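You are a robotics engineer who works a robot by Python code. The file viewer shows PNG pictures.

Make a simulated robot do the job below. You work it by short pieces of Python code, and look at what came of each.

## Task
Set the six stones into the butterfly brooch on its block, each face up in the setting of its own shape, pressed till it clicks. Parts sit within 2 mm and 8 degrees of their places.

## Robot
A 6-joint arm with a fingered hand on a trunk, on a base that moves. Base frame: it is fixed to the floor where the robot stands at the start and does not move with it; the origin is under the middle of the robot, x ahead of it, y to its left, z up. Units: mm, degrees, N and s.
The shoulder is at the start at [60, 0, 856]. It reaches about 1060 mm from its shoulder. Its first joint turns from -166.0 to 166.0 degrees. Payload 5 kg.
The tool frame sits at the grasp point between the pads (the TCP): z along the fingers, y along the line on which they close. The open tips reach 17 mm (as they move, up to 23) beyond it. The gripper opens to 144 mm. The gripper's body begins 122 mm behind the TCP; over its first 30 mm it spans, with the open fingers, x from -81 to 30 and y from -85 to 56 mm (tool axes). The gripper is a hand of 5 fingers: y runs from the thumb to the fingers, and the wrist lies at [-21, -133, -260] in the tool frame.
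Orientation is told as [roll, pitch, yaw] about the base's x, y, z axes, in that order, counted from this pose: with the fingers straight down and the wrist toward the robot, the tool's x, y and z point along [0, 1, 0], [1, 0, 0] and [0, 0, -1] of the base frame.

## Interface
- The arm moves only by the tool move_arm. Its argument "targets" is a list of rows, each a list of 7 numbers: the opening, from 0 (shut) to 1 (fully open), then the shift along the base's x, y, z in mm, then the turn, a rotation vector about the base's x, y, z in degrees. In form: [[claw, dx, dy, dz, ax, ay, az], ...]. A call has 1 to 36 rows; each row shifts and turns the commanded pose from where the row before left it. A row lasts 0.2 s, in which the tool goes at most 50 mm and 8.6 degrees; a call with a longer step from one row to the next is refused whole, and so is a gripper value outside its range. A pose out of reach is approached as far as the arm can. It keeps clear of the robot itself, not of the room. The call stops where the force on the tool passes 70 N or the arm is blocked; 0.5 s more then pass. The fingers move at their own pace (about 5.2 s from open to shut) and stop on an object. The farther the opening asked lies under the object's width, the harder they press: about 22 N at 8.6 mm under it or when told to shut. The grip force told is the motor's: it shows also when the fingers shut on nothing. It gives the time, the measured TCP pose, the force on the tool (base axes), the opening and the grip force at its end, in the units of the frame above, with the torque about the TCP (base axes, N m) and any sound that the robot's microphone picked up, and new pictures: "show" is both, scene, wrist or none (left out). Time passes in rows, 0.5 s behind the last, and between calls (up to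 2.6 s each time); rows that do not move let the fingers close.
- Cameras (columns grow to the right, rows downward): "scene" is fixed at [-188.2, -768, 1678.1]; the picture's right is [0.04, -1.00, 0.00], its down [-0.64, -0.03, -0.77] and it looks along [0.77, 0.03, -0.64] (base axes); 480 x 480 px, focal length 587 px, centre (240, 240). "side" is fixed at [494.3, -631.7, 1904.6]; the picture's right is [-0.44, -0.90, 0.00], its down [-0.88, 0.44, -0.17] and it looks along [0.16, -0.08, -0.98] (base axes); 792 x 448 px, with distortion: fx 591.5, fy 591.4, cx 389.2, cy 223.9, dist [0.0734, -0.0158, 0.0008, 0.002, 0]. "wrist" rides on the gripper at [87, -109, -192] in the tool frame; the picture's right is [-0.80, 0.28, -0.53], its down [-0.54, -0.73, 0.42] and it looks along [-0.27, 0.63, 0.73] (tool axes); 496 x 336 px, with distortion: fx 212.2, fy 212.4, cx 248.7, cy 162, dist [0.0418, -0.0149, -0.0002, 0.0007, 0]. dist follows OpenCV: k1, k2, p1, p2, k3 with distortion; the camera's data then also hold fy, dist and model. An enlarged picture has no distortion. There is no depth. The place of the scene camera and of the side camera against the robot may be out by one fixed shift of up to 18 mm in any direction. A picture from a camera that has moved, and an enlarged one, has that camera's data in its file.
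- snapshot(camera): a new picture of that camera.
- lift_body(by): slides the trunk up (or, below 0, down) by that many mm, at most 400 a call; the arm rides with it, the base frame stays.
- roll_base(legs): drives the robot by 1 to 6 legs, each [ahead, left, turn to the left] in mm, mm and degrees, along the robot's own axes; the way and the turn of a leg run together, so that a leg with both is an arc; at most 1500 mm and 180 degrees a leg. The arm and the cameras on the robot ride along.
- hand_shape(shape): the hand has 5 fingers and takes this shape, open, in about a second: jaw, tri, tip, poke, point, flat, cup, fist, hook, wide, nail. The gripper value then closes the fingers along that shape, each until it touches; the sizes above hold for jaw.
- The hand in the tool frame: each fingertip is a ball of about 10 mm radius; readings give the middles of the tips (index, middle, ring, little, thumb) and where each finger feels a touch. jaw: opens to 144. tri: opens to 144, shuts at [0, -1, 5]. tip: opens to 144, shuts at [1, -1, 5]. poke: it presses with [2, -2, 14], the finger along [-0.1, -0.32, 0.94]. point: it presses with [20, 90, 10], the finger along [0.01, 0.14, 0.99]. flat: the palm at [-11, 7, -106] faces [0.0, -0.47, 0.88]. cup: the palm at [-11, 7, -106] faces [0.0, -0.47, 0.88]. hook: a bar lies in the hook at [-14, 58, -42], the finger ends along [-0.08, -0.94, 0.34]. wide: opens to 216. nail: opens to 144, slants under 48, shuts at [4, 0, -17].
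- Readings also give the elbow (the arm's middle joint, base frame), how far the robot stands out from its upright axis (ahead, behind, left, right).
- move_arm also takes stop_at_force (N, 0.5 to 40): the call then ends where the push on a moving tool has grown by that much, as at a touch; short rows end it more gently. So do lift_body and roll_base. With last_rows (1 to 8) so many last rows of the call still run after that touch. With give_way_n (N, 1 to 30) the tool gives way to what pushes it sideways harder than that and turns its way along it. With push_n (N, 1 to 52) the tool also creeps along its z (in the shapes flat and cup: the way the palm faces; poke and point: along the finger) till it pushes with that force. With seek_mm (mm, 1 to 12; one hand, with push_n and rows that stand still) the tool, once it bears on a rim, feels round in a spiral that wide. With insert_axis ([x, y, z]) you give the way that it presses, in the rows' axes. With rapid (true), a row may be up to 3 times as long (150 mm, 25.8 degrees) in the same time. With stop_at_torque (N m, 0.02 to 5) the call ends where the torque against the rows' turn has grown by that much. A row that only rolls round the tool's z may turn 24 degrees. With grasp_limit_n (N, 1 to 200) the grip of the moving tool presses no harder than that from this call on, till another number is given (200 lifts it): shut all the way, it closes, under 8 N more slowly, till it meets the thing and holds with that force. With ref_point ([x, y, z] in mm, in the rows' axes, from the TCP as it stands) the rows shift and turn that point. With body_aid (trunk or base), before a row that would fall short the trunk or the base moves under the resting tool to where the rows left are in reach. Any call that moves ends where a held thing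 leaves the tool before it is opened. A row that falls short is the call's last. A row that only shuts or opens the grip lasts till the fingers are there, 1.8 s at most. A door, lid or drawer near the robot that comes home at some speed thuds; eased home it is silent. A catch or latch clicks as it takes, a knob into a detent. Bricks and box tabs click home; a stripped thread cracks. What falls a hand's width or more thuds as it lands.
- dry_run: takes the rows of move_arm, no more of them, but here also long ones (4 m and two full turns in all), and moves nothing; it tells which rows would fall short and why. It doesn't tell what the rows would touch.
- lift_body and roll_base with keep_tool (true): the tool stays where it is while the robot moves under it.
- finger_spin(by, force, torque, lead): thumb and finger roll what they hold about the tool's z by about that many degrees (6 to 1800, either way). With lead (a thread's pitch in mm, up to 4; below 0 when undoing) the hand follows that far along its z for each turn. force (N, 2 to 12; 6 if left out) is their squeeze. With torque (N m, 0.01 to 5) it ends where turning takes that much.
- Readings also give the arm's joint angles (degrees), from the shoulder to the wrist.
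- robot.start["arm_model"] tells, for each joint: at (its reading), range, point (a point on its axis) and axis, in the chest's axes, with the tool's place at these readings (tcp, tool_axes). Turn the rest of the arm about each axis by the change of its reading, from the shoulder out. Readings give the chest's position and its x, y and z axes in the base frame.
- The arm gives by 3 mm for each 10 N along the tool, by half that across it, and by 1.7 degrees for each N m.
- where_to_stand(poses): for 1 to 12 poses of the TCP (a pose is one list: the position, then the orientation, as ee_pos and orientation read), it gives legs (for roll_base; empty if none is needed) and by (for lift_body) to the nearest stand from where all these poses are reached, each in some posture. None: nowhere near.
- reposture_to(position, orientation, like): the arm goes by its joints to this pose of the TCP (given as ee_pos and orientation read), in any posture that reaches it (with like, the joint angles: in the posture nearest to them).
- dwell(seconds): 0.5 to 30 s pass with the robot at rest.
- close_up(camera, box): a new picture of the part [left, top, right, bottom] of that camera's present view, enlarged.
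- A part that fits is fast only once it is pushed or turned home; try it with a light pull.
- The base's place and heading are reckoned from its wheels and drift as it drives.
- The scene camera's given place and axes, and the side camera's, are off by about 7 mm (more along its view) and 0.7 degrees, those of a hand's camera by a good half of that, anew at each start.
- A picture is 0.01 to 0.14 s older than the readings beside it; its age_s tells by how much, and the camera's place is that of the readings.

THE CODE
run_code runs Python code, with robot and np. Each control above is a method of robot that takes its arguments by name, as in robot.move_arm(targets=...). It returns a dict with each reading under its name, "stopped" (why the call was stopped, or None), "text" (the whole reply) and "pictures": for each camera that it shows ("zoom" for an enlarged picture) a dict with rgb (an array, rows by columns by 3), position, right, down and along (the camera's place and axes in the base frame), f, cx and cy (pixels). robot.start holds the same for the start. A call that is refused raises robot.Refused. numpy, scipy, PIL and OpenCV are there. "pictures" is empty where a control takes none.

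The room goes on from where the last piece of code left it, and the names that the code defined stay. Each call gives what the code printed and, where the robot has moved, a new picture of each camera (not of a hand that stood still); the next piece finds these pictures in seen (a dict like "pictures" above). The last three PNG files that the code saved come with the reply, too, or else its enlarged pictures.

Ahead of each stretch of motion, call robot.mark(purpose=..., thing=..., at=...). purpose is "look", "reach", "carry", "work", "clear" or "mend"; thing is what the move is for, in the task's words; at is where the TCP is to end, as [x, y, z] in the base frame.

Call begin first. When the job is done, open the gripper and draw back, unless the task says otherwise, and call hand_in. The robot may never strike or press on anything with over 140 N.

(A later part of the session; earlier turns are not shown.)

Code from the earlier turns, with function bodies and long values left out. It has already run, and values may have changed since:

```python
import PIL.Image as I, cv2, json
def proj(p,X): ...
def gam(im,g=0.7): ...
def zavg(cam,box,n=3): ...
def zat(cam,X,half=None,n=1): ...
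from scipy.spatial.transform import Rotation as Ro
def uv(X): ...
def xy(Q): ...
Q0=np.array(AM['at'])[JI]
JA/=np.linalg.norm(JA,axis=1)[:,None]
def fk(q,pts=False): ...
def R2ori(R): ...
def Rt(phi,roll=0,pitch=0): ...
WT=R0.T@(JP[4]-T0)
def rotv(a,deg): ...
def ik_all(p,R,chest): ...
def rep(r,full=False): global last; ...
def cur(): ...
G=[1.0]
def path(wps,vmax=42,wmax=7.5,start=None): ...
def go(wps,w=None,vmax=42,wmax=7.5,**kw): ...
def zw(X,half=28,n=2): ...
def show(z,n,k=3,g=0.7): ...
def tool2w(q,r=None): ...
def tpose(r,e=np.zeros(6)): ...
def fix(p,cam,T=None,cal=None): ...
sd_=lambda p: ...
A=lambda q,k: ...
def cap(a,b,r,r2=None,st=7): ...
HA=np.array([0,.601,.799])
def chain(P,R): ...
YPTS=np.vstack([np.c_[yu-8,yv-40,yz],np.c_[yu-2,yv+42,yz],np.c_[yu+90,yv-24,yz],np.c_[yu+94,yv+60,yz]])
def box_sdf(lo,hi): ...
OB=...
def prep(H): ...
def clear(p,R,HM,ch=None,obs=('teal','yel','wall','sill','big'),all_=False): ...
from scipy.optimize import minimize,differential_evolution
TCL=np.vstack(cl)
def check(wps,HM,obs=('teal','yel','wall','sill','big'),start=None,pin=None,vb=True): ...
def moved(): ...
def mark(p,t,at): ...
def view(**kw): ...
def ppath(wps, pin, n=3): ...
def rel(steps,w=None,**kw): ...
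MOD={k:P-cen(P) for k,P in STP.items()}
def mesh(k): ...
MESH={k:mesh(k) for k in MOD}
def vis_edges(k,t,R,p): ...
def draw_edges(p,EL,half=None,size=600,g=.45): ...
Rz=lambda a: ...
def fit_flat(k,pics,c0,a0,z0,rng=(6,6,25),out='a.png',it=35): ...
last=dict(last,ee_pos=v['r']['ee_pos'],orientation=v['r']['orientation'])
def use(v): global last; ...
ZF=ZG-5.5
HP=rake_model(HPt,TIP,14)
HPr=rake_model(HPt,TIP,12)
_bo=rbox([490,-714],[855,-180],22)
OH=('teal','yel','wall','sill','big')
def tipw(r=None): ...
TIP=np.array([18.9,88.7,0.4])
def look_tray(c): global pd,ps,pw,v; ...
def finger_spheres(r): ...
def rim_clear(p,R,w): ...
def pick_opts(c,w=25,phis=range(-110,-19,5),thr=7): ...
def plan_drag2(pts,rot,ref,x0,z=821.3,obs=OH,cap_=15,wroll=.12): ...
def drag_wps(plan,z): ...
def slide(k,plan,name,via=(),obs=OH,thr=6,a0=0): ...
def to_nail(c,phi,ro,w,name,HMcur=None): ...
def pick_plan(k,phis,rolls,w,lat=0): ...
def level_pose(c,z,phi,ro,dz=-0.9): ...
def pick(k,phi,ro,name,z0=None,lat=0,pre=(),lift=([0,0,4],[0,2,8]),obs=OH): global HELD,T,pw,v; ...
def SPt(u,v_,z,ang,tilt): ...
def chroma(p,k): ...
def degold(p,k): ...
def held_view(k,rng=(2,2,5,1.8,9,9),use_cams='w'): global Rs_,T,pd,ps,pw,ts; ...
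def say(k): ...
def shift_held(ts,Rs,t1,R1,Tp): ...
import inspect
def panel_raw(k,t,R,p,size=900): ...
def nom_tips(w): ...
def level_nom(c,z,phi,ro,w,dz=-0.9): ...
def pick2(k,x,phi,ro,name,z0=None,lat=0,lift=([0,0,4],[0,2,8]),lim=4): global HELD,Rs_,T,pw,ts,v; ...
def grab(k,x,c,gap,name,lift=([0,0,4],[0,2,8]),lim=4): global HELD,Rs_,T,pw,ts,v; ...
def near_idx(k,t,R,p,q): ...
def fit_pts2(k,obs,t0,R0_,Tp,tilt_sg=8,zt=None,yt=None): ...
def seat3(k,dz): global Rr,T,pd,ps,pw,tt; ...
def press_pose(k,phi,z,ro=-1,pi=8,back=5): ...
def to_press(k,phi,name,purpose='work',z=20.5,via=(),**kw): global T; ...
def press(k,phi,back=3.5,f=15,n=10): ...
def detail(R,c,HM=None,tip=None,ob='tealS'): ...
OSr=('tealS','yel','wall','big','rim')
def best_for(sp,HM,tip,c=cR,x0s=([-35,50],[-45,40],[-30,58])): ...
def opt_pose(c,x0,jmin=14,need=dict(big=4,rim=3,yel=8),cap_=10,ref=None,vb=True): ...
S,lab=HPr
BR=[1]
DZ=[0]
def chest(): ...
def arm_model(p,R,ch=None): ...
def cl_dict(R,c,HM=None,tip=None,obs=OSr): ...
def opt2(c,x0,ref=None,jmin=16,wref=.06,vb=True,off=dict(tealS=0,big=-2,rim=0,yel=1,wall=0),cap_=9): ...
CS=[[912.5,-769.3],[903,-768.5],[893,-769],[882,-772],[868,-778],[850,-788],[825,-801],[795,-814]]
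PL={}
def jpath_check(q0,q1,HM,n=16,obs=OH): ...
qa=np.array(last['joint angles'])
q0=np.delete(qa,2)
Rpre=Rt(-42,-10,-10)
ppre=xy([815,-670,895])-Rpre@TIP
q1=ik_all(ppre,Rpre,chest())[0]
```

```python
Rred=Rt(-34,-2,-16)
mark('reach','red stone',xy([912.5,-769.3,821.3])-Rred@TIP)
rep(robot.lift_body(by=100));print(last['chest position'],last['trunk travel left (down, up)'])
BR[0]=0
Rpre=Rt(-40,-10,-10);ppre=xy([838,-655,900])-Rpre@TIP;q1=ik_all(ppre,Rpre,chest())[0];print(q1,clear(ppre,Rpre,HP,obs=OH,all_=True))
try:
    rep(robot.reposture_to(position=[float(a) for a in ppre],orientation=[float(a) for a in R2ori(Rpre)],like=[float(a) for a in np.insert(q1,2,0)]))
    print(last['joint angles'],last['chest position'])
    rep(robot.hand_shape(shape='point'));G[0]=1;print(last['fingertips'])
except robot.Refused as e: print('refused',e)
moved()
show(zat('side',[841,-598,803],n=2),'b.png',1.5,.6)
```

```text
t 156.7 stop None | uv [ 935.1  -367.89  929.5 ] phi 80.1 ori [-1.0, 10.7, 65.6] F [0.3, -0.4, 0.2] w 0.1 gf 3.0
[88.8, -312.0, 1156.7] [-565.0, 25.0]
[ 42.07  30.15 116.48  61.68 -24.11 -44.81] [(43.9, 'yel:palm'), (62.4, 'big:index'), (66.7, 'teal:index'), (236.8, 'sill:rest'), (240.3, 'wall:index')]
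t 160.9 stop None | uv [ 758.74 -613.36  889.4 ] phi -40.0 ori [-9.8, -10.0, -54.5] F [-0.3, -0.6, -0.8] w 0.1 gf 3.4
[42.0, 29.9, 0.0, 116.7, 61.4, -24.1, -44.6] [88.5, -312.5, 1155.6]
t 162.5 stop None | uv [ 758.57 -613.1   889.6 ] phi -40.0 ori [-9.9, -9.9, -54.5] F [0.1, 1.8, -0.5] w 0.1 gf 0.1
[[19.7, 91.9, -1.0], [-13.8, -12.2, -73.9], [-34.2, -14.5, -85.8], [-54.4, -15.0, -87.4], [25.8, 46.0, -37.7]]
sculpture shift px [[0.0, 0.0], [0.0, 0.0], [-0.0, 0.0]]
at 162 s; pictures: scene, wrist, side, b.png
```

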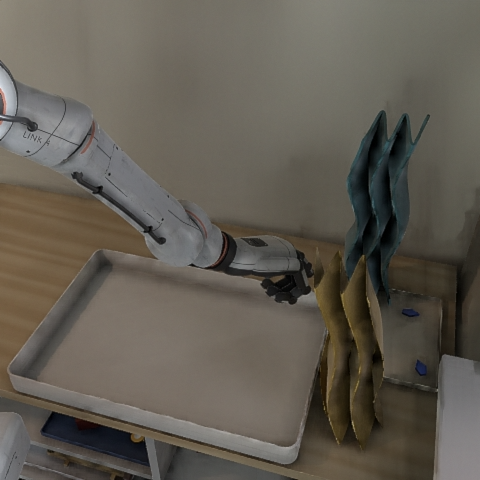

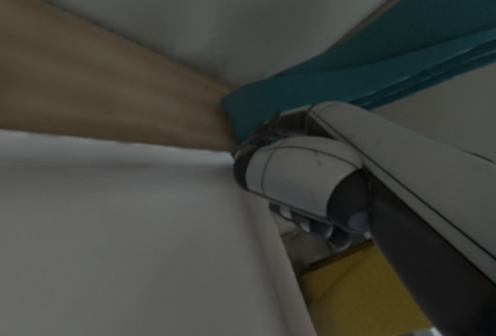

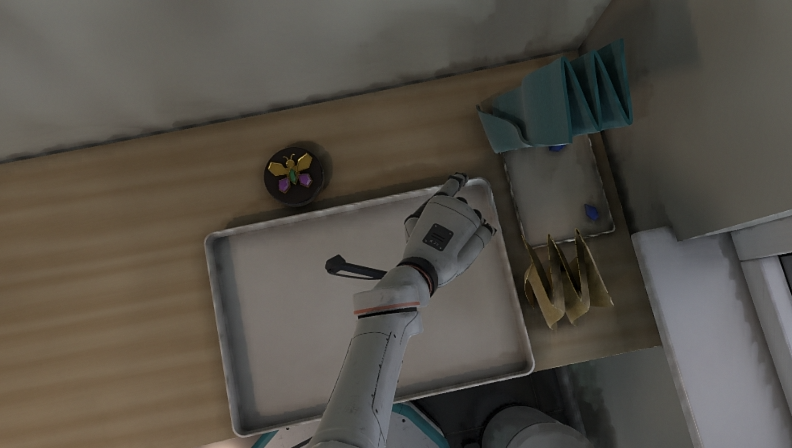

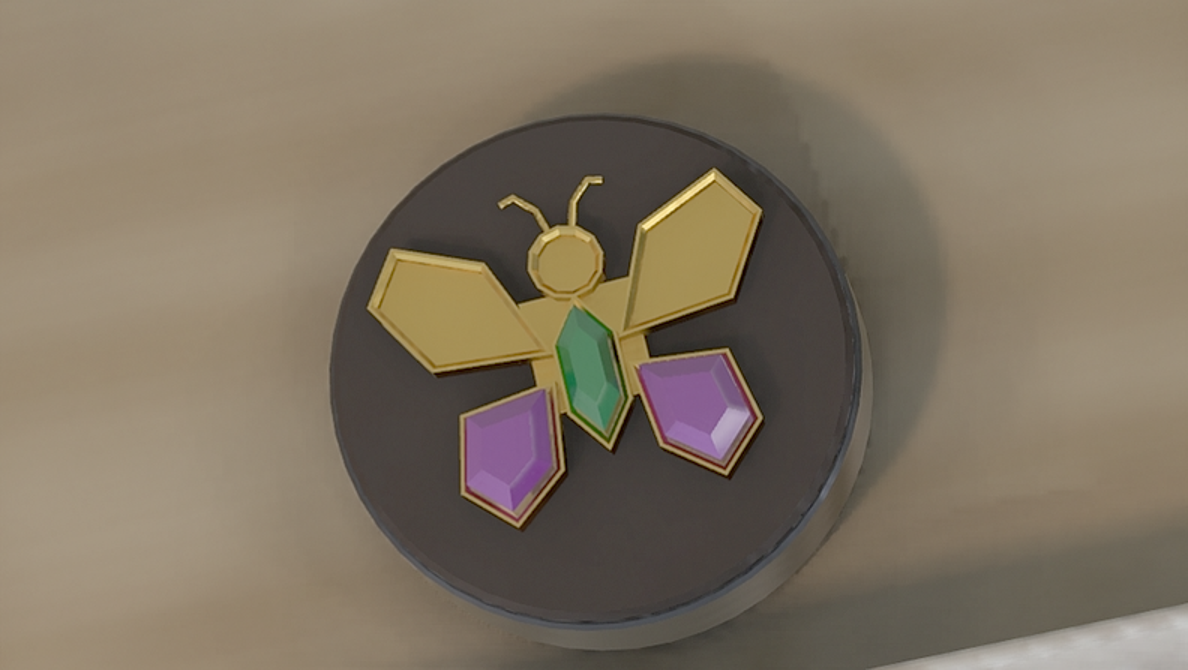

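```python
z=zavg('wrist',[205,100,293,160],2);show(z,'a.png',2,.45)
print(proj(z,tool2w(TIP))*2)
def jcheck(wp):
    P,R,D=path(wp);J=np.array([ik_all(p,r,chest())[BR[0]] for p,r in zip(P,R)]);print('rows',len(D),'min |j5| %.0f'%abs(J[:,4]).min(),'j4',J[:,3].min().round(),J[:,3].max().round(),'max step',abs(np.diff(J,axis=0)).max(0).round(),'end',J[-1].round());return J
wp=ppath([([846,-715,872],Rt(-42,-12,-9)),([860,-757,842],Rt(-38,-12,-10)),([870,-767,829],Rt(-35,-12,-11))],TIP)
w_=check(wp,HPr,obs=('teal','yel','big','rim'),pin=TIP);J=jcheck(wp)
```

```text
[[571.76 489.19]]
    (2.1, 'teal:index', array([ 870., -767.,  829.]))
    (6.9, 'big:thumb', array([ 870., -767.,  829.]))
    (11.2, 'yel:palm', array([ 870., -767.,  829.]))
    (21.8, 'rim:index', array([ 870., -767.,  829.]))
rows 5 min |j5| 19 j4 33.0 68.0 max step [ 3.  5.  5. 16.  2. 10.] end [ 52.  48.  98.  33. -19. -31.]
at 162 s; pictures: a.png
```

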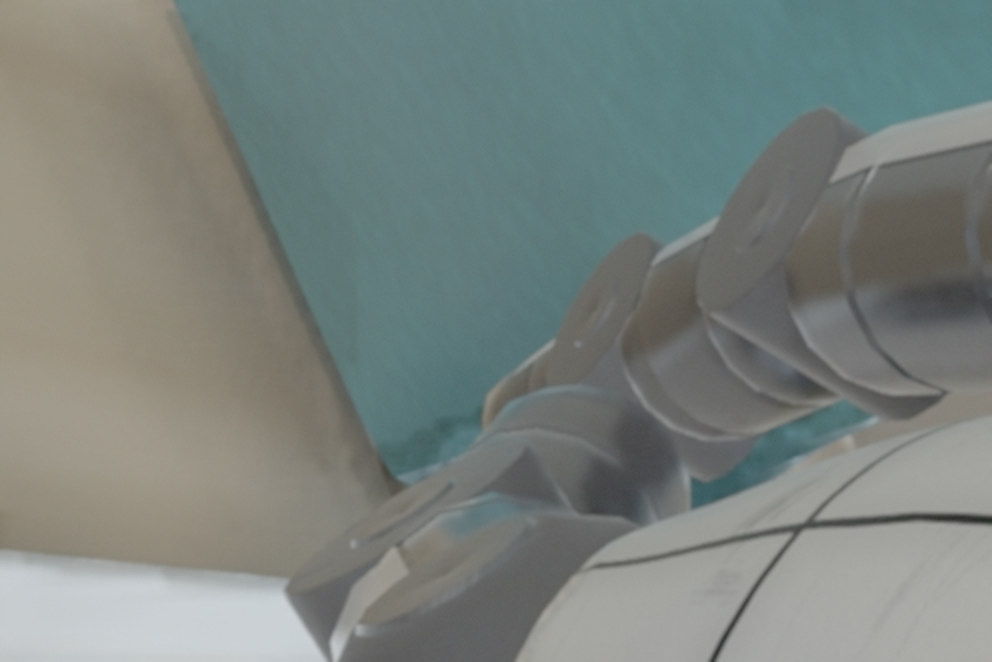

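```python
wp=ppath([([845,-715,874],Rt(-42,-12,-9)),([857,-757,846],Rt(-38,-12,-10)),([865,-767,831],Rt(-35,-13,-11))],TIP)
w_=check(wp,HPr,obs=('teal','yel','big','rim'),pin=TIP)
if min(x[0] for x in w_.values())>5:
    go(wp,vmax=18,wmax=4);print(last['joint angles'],last['fingertips'])
    v=view();pr1=fix(zw(xy([905,-772,815]),22,3),'wrist',tpose(v['r']));show(pr1,'a.png',2.5,.45);VR2=dict(v,foot=pr1)
    show(zavg('side',[440,110,580,230],2),'b.png',2,.5);moved()
```

```text
(5.9, 'teal:index', array([ 865., -767.,  831.]))
    (8.3, 'big:thumb', array([ 865., -767.,  831.]))
    (8.4, 'yel:palm', array([ 857., -757.,  846.]))
    (23.7, 'rim:index', array([ 865., -767.,  831.]))
t 165.0 stop None | uv [ 783.46 -730.92  822.6 ] phi -34.6 ori [-12.9, -11.5, -49.1] F [-0.4, 4.1, 9.9] w 0.1 gf 0.1
    {'touch': [None, None, None, None, [18.8, 17.7, -28.8]], "joints allow a turn about the tool's z of": [110.0, 0.0]}
[52.1, 46.9, 0.0, 99.3, 32.9, -20.5, -31.1] [[19.1, 88.6, 0.6], [-13.4, -9.8, -81.0], [-34.8, -13.7, -89.4], [-52.6, -14.8, -95.5], [24.4, 46.6, -39.8]]
sculpture shift px [[-0.0, 0.0], [0.0, -0.0], [0.0, 0.0]]
at 165 s; pictures: scene, wrist, side, a.png, b.png
```

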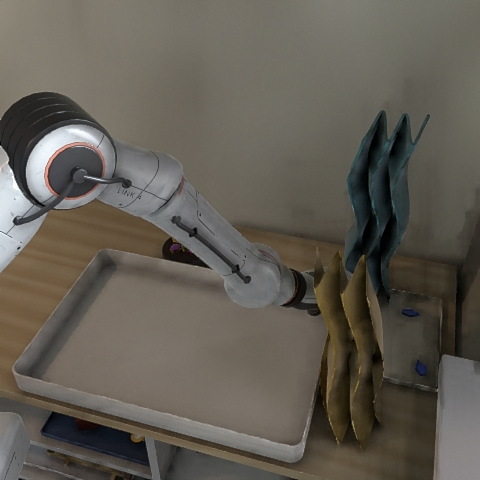

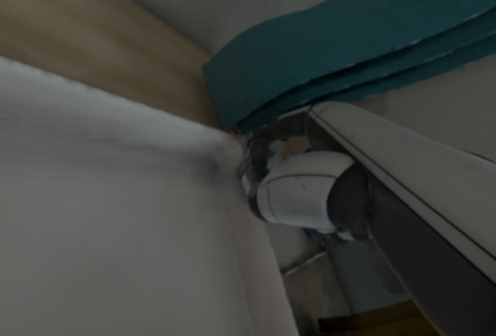

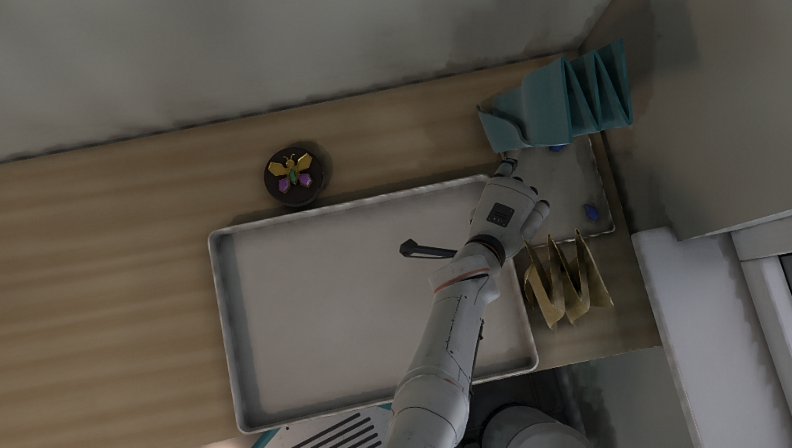

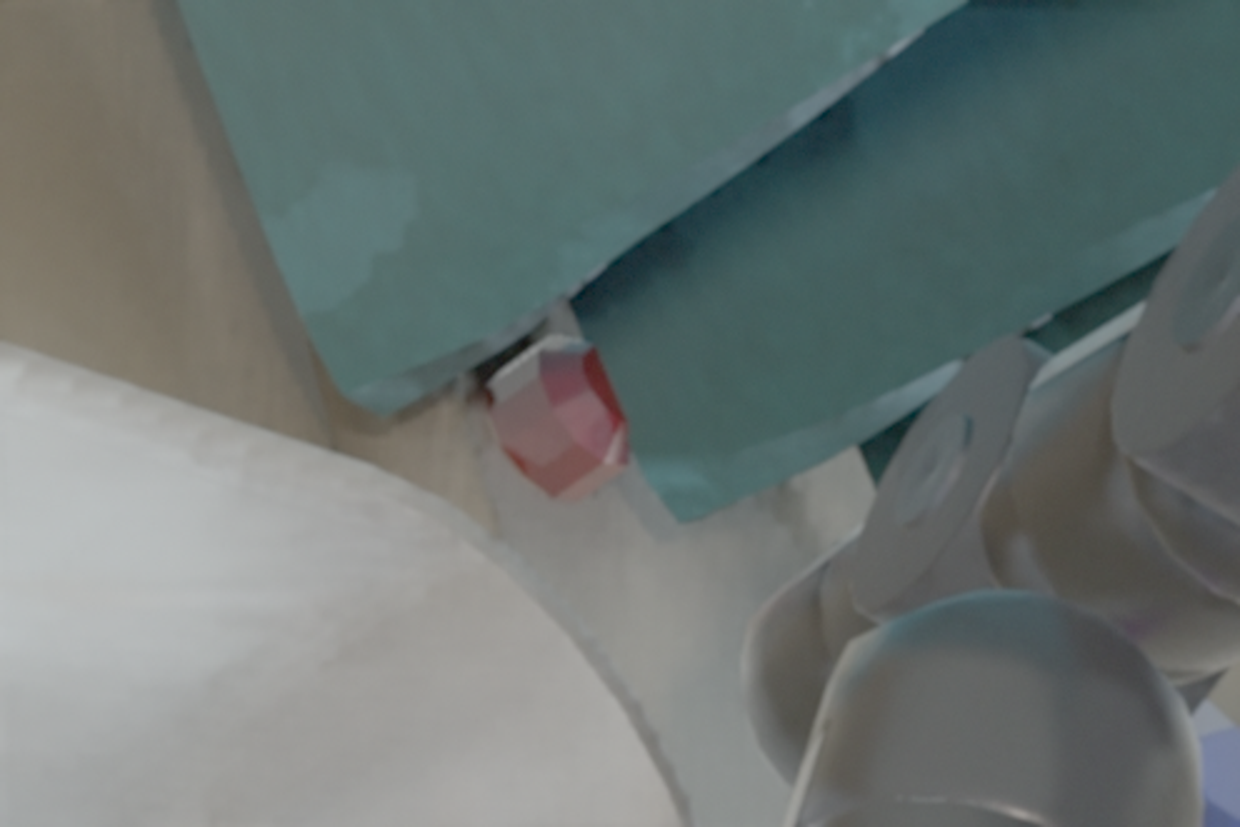

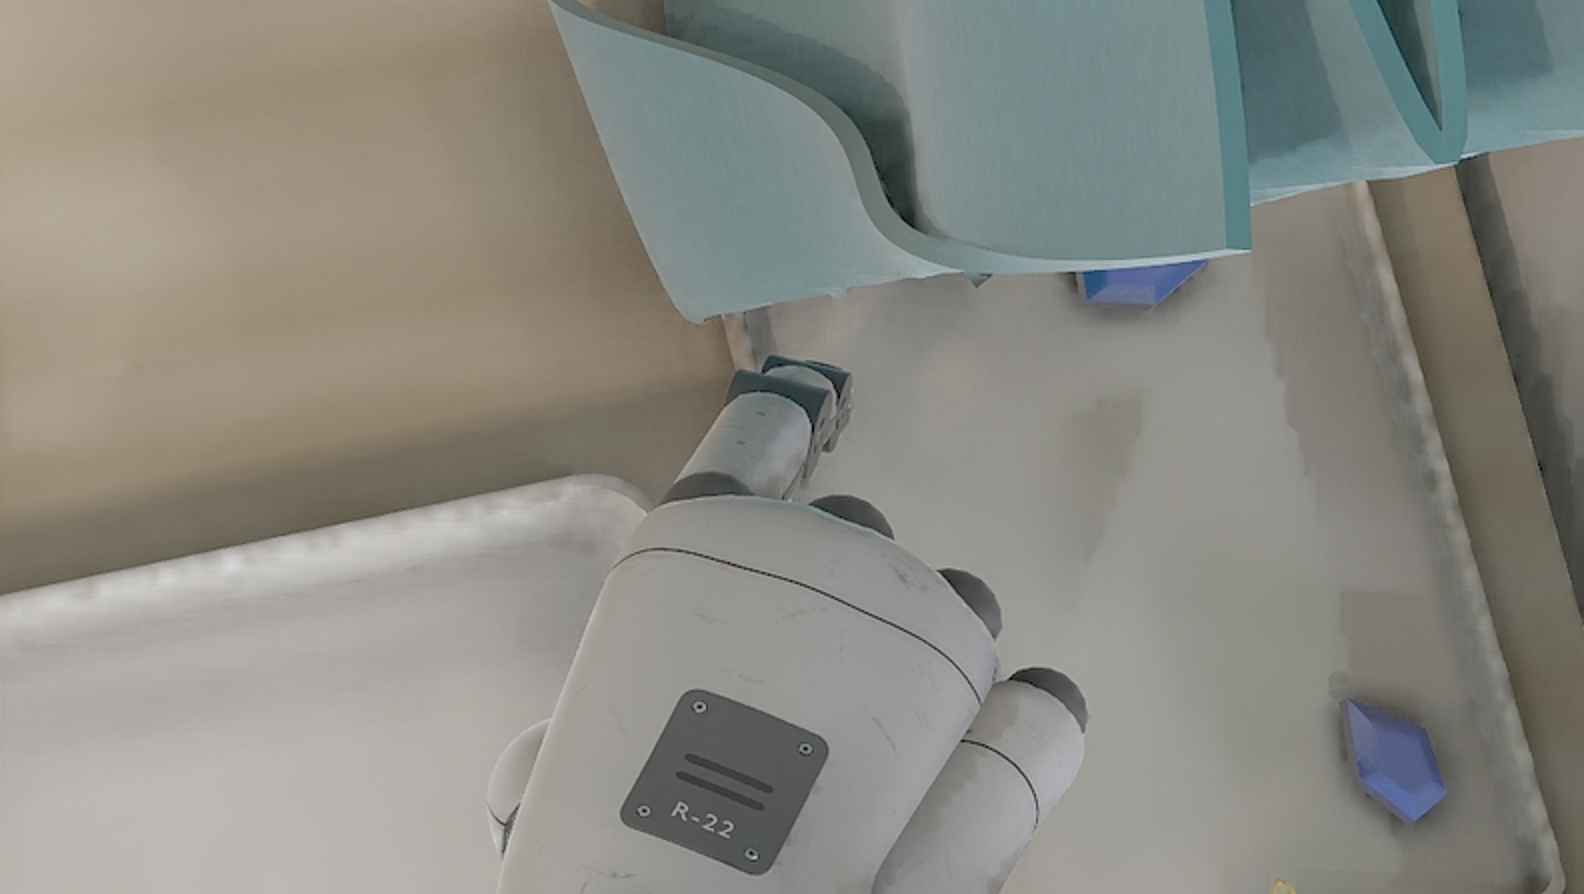

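```python
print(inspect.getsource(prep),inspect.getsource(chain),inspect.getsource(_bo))
print('touch at',uv(tool2w(np.array([18.8,17.7,-28.8]))))
full=fix(v['full'],'wrist',tpose(v['r']))
TH2=np.array([(3,-45,-140),(16,-22,-70),(24,14,-43),(24.4,46.6,-39.8)]);RR=[20,17,14,11]
z=fix(zavg('wrist',[190,100,390,250],2),'wrist',tpose(v['r']));im=cv2.resize(gam(z['rgb'],.45),None,fx=2.5,fy=2.5,interpolation=cv2.INTER_CUBIC)
for c_,r_ in zip(TH2,RR):
    X=tool2w(c_,v['r']);q=proj(z,X)[0]*2.5;d=(X-z['position'])@z['along'];cv2.circle(im,tuple(q.astype(int).tolist()),int(z['f']*r_/d*2.5),(255,255,0),1)
I.fromarray(im).save('a.png')
```

```text
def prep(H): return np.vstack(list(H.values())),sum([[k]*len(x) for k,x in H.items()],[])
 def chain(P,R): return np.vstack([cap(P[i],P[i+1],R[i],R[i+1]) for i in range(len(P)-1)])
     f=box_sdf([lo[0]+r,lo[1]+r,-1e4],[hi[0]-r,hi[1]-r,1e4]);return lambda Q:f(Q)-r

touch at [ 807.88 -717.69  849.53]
at 165 s; pictures: a.png
```

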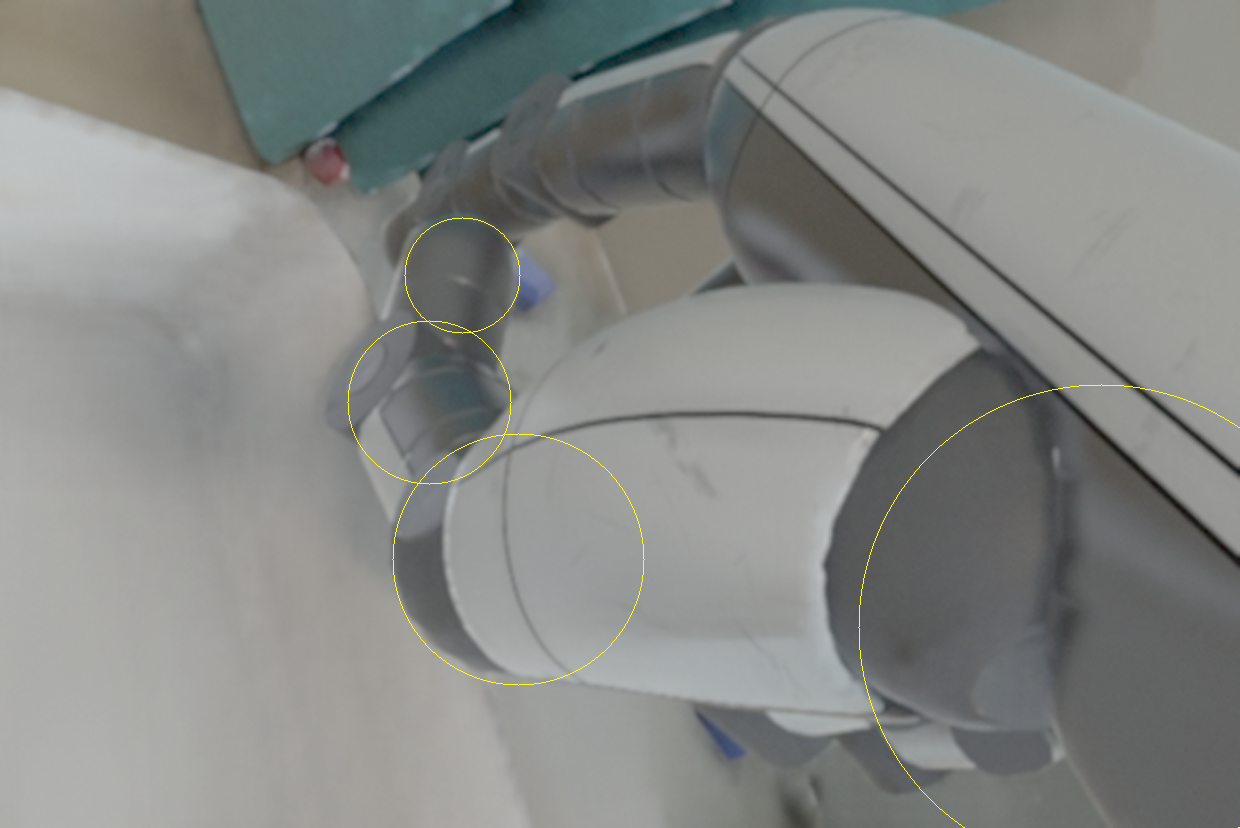

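```python
def with_thumb(HM,th):
    S,lab=HM;m=np.array(lab)!='thumb';return np.vstack([S[m],th]),[l for l in lab if l!='thumb']+['thumb']*len(th)
thP=chain([(3,-40,-135),(16,-22,-70),(25.5,15,-43),(24.4,46.6,-39.8)],[20,17,15,11]);HP0,HPr0=HP,HPr;HP=with_thumb(HP,thP);HPr=with_thumb(HPr,thP)
mark('mend','big tray',cur()[0]+[0,0,7])
rel([[0,0,4],[0,0,4],[0,0,2]]);print(last['fingertips'],tipw())
zb1=sd_(zavg('side',[440,140,580,220],2));show(zb1,'b.png',2,.5)
zb2=sd_(zavg('side',[180,200,320,280],2));show(zb2,'c.png',1,.5)
v=view();pr2=fix(zw(xy([905,-772,815]),22,3),'wrist',tpose(v['r']));show(pr2,'a.png',2.5,.45);VR3=dict(v,foot=pr2)
```

```text
t 166.1 stop None | uv [ 781.17 -732.44  828.8 ] phi -34.8 ori [-13.0, -11.0, -49.3] F [0.6, 0.3, 1.2] w 0.1 gf 0.0
    {"joints allow a turn about the tool's z of": [110.0, 0.0]}
[[19.1, 88.6, 0.6], [-13.4, -9.8, -81.0], [-34.8, -13.7, -89.4], [-52.6, -14.8, -95.5], [25.5, 41.6, -35.1]] [ 863.9  -767.44  840.91]
at 166 s; pictures: scene, wrist, side, b.png, c.png, a.png
```

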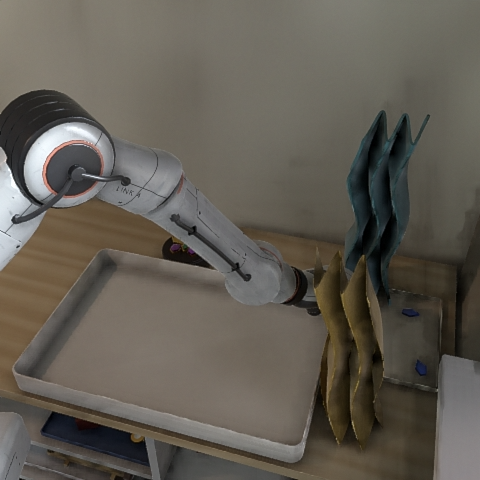

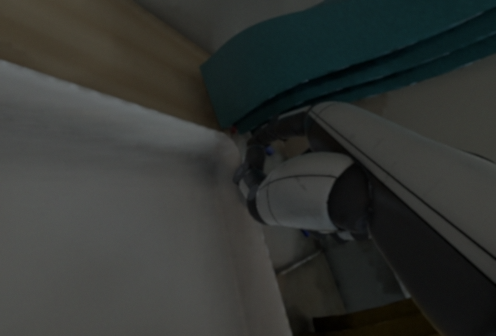

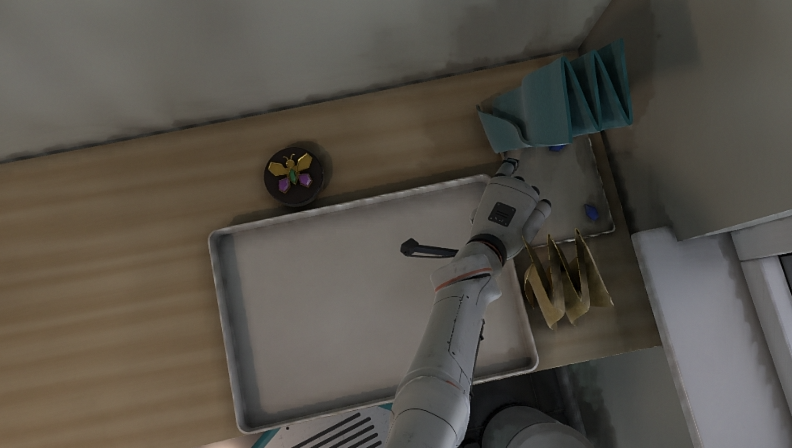

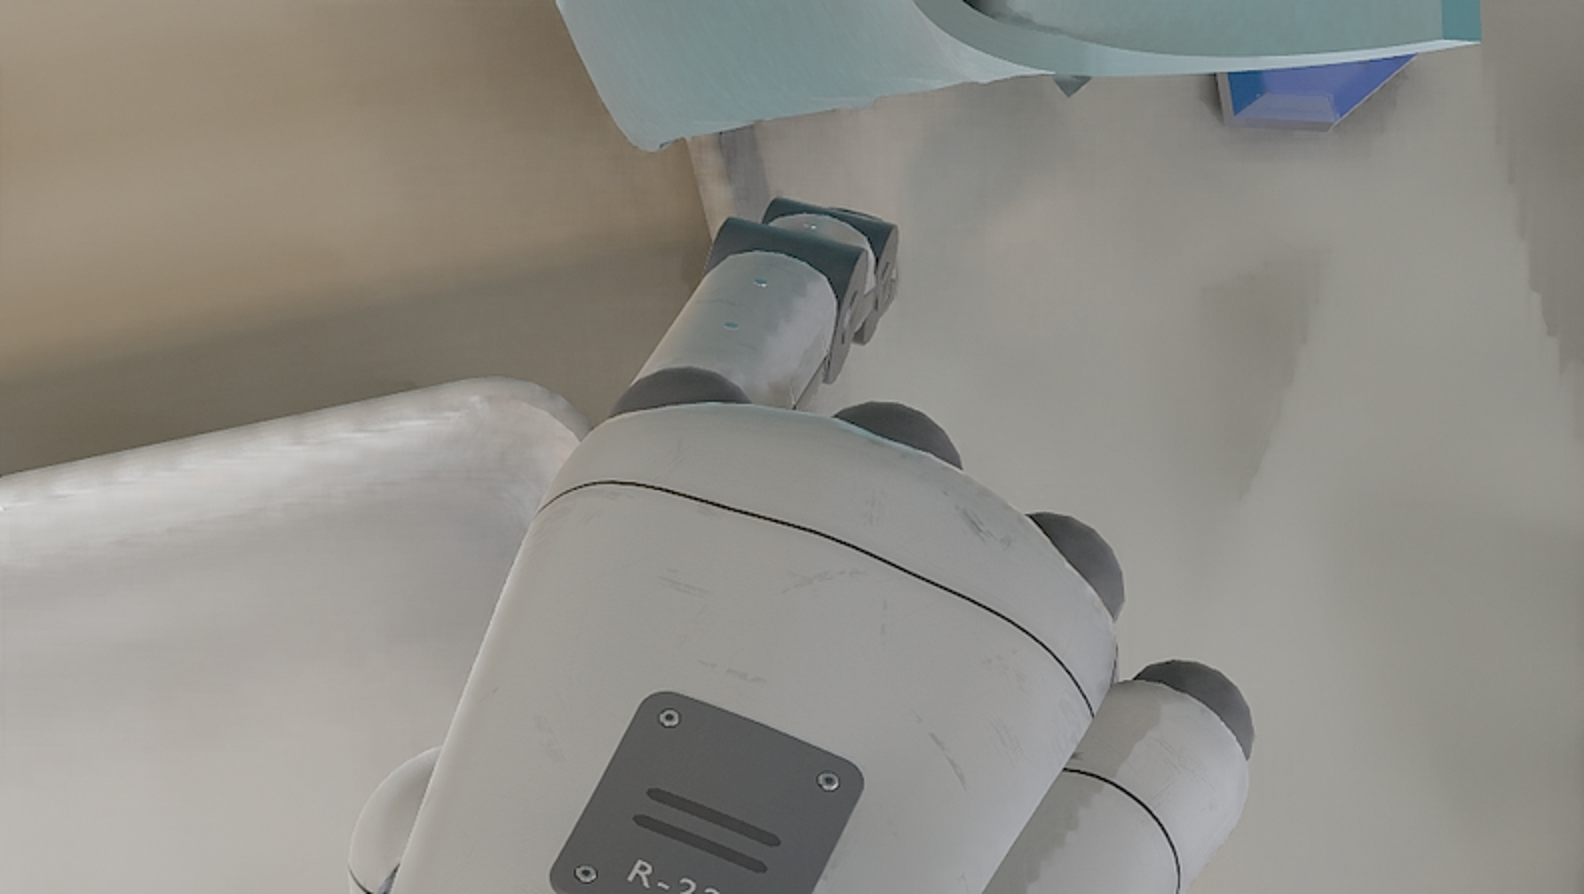

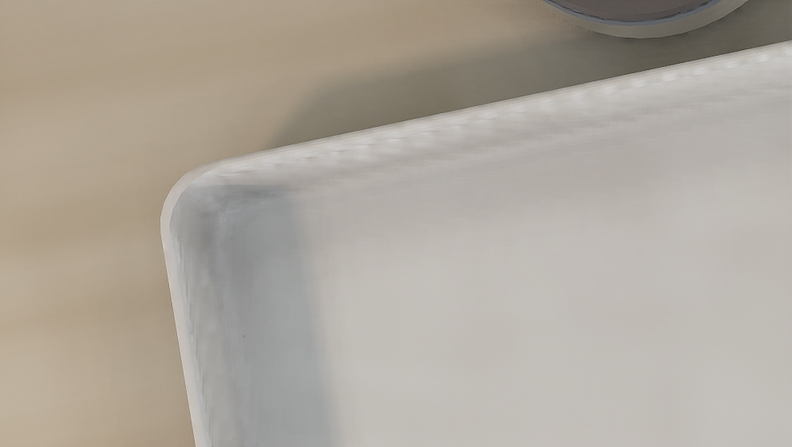

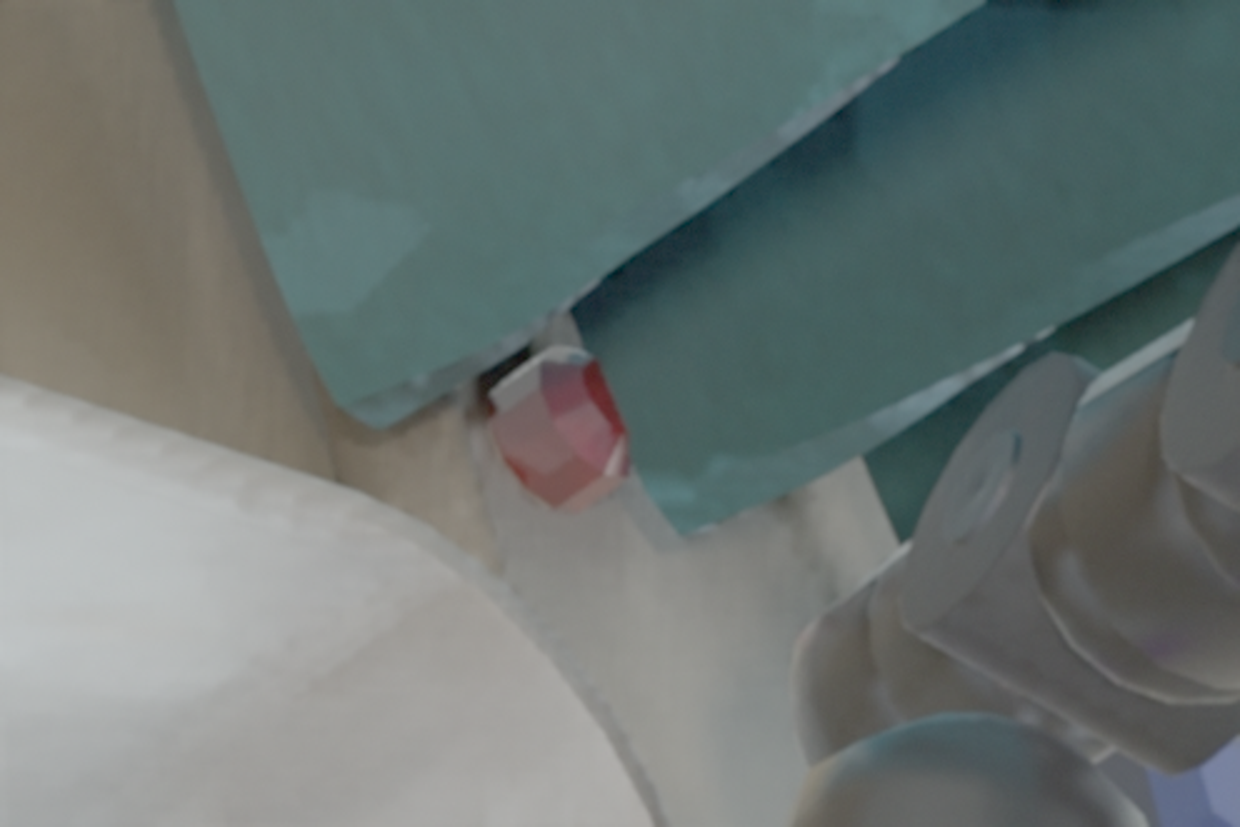

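```python
ims=[];RES={}
for n,r in((6,6.3),(7,6.2),(8,6.1)):
    a=np.arange(n)*2*np.pi/n;MOD['red']=r*np.c_[np.cos(a),np.sin(a)];MESH['red']=mesh('red')
    x=fit_flat('red',[pr2],[909.5,-777],0,ZF,(4,4,190/n),out=None);RES[n]=x
    ims.append(draw_edges(pr2,[vis_edges('red',xy([x[0],x[1],ZF]),Rz(x[2]),pr2)]))
I.fromarray(np.hstack(ims)).save('a.png')
def overlay_teal(p,k_=2.5):
    im=cv2.resize(gam(p['rgb'],.45),None,fx=k_,fy=k_,interpolation=cv2.INTER_CUBIC)
    zs_=np.unique(TCL[:,2]);
    for z in zs_[zs_<960]:
        L=TCL[TCL[:,2]==z];m=(L[:,0]<L[:,0].min()+6)|(z==zs_[0])
        for q in proj(p,xy(L[m]))*k_: cv2.circle(im,tuple(q.astype(int).tolist()),2,(255,255,0),-1)
    return im
I.fromarray(overlay_teal(pr2)).save('b.png')
```

```text
red uv,angle [ 910.47 -777.77   -7.46] score 0.44
red uv,angle [ 910.38 -778.29   -0.12] score 0.43
red uv,angle [ 909.9  -778.42   23.83] score 0.41
at 166 s; pictures: a.png, b.png
```

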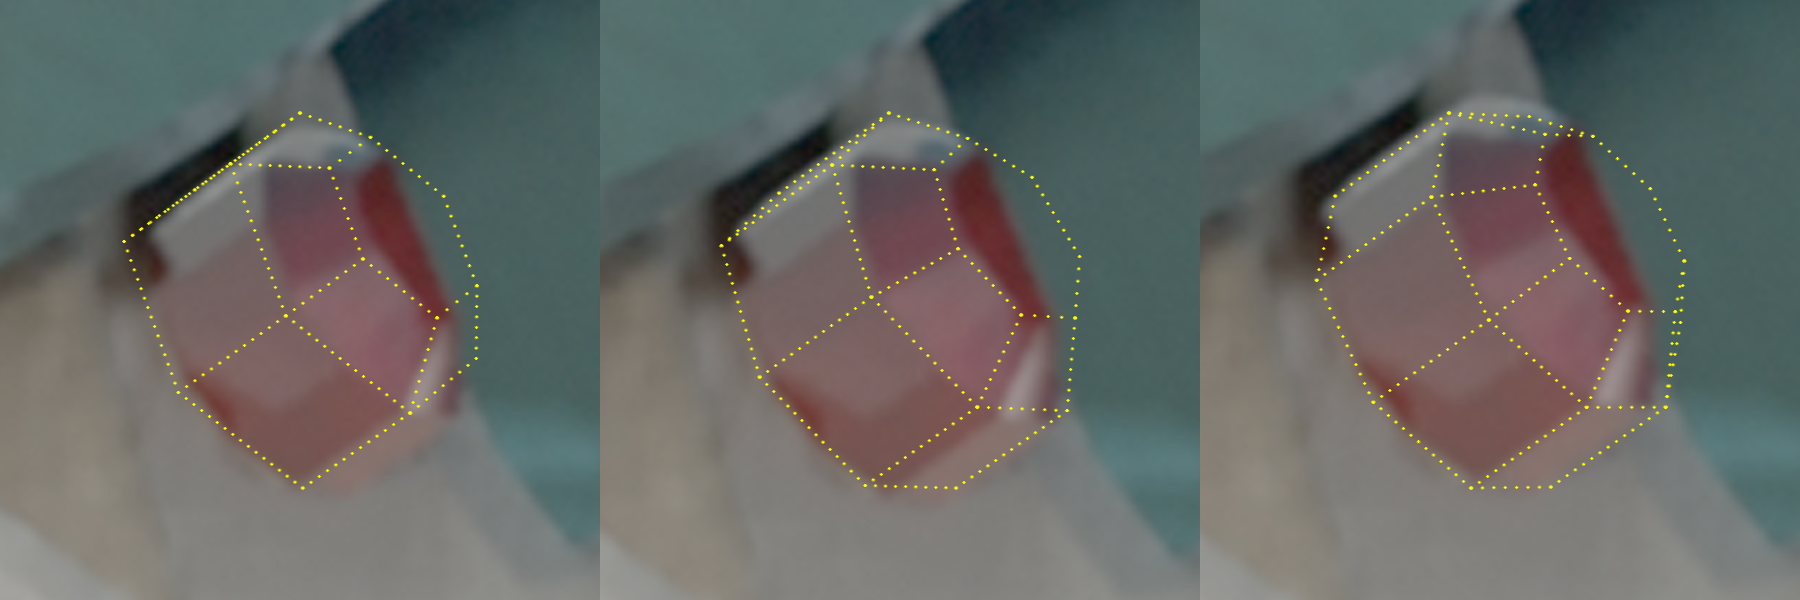

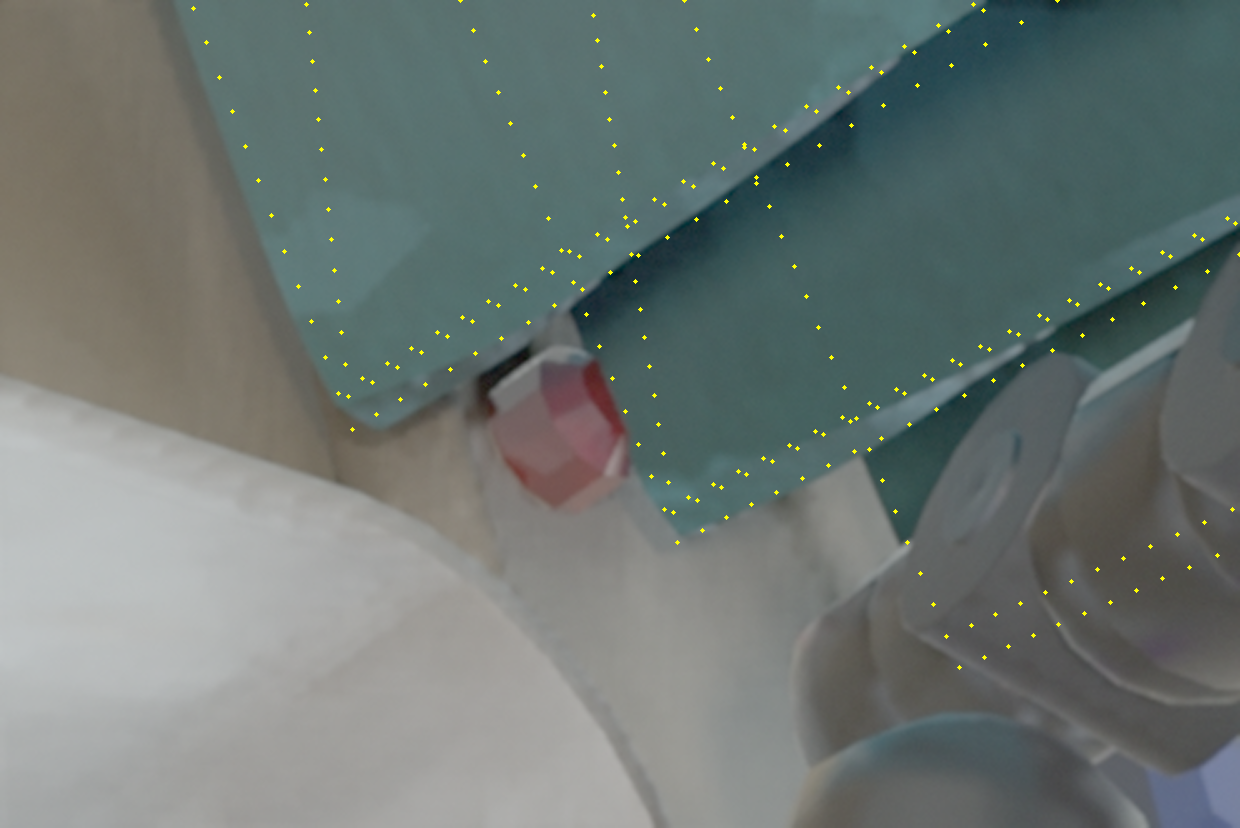

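```python
def onz(p,q,z):
    d=p['along']+p['right']*(q[0]-p['cx'])/p['f']+p['down']*(q[1]-p['cy'])/p['f'];return uv(p['position']+d*(z-p['position'][2])/d[2])
print([onz(zb1,A(q,2),846).round(1) for q in [(0,470),(300,412),(490,376),(560,398),(590,435)]])
for z in (843,846,849): print(z,[onz(pr2,A(q,2.5),z).round(1) for q in [(0,375),(330,480),(500,575),(660,820)]])
thP=chain([(3,-40,-135),(17,-24,-70),(26.5,11,-41),(25.5,41.6,-35.1)],[20,17,15,11.3]);HP=with_thumb(HP,thP);HPr=with_thumb(HPr,thP)
_f=box_sdf([495+22,-723+22,-1e4],[861-22,-188-22,1e4]);_bo=lambda Q:_f(Q)-22
OB['big']=lambda Q:np.hypot(np.maximum(_bo(Q),0),np.maximum(Q[:,2]-846,0))+np.minimum(np.maximum(_bo(Q),Q[:,2]-846),0)
print(clear(*cur(),HPr,obs=OSr,all_=True))
for x0 in([-40,-10,0],[-55,5,-3],[-70,15,0],[-30,-15,3]):
    opt2([912,-774,821.8],x0,jmin=0,off=dict(tealS=18,big=0,rim=2,yel=0,wall=0))
```

```text
[array([ 859.3, -622.2,  846. ]), array([ 858.8, -672.8,  846. ]), array([ 858.3, -704.9,  846. ]), array([ 852.3, -715.3,  846. ]), array([ 845.2, -718.7,  846. ])]
843 [array([ 863.4, -680.8,  843. ]), array([ 863.7, -705. ,  843. ]), array([ 860.8, -718.2,  843. ]), array([ 845.9, -727.3,  843. ])]
846 [array([ 860.6, -677.7,  846. ]), array([ 860.9, -701.4,  846. ]), array([ 858.1, -714.3,  846. ]), array([ 843.6, -723.1,  846. ])]
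849 [array([ 857.8, -674.6,  849. ]), array([ 858.1, -697.7,  849. ]), array([ 855.3, -710.3,  849. ]), array([ 841.2, -718.9,  849. ])]
[(3.3, 'big:thumb'), (5.1, 'yel:palm'), (10.0, 'tealS:index'), (33.9, 'rim:index'), (176.0, 'wall:rest')]
[ 912. -774.  822.] [-52.  -7.   0.] [(-13.7, 'tealS:index'), (5.7, 'big:thumb'), (16.8, 'rim:index')] [  46.   55.   77.  136.  -26. -112.]
[ 912. -774.  822.] [-60.   8.   4.] [(-14.6, 'tealS:index'), (9.9, 'yel:arm'), (11.4, 'big:rest')] [  50.   54.   79.  157.  -19. -124.]
[ 912. -774.  822.] [-73.  17.   6.] [(-14.5, 'tealS:index'), (6.2, 'big:rest'), (18.3, 'rim:index')] [  49.   53.   80.  152.  -18. -101.]
[ 912. -774.  822.] [-30. -17.   5.] [(-14.4, 'tealS:index'), (5.1, 'big:thumb'), (9.1, 'yel:arm')] [  50.   55.   74.  154.  -22. -159.]
at 166 s; pictures: none, as the robot has not moved
```

```python
OB['big']=lambda Q:np.hypot(np.maximum(_bo(Q),0),np.maximum(Q[:,2]-847.5,0))+np.minimum(np.maximum(_bo(Q),Q[:,2]-847.5),0)
Rred=Rt(-52,-7,1);use(v)
wp=ppath([([869,-771,840],Rt(-47,-11,-8)),([880,-775,835],Rt(-52,-8,-2)),([896,-776.5,830],Rred)],TIP)
w_=check(wp,HPr,obs=('tealS','yel','big','rim'),pin=TIP);J=jcheck(wp)
P,R,D=path(wp,6,2)
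if min(w_[k_][0] for k_ in('yel','big','rim'))>1:
    mark('reach','red stone',xy([911.5,-777.5,822])-Rred@TIP)
    go(wp,vmax=5,wmax=1.8,stop_at_force=2);print(last['joint angles'],tipw())
    v=view();pr3=fix(zw(xy([905,-772,825]),40,2),'wrist',tpose(v['r']));show(pr3,'a.png',2.5,.45)
    show(zavg('side',[440,110,580,230],2),'b.png',2,.5);moved();print(clear(*cur(),HPr,obs=OSr,all_=True))
```

```text
(-17.7, 'tealS:palm', array([ 896., -776.,  830.]))
    (1.0, 'big:thumb', array([ 864., -767.,  840.]))
    (6.0, 'yel:palm', array([ 864., -767.,  840.]))
    (25.5, 'rim:index', array([ 896., -776.,  830.]))
rows 4 min |j5| 19 j4 36.0 138.0 max step [ 3.  3.  8. 36.  3. 31.] end [  47.   52.   80.  138.  -26. -115.]
at 166 s; pictures: none, as the robot has not moved
```

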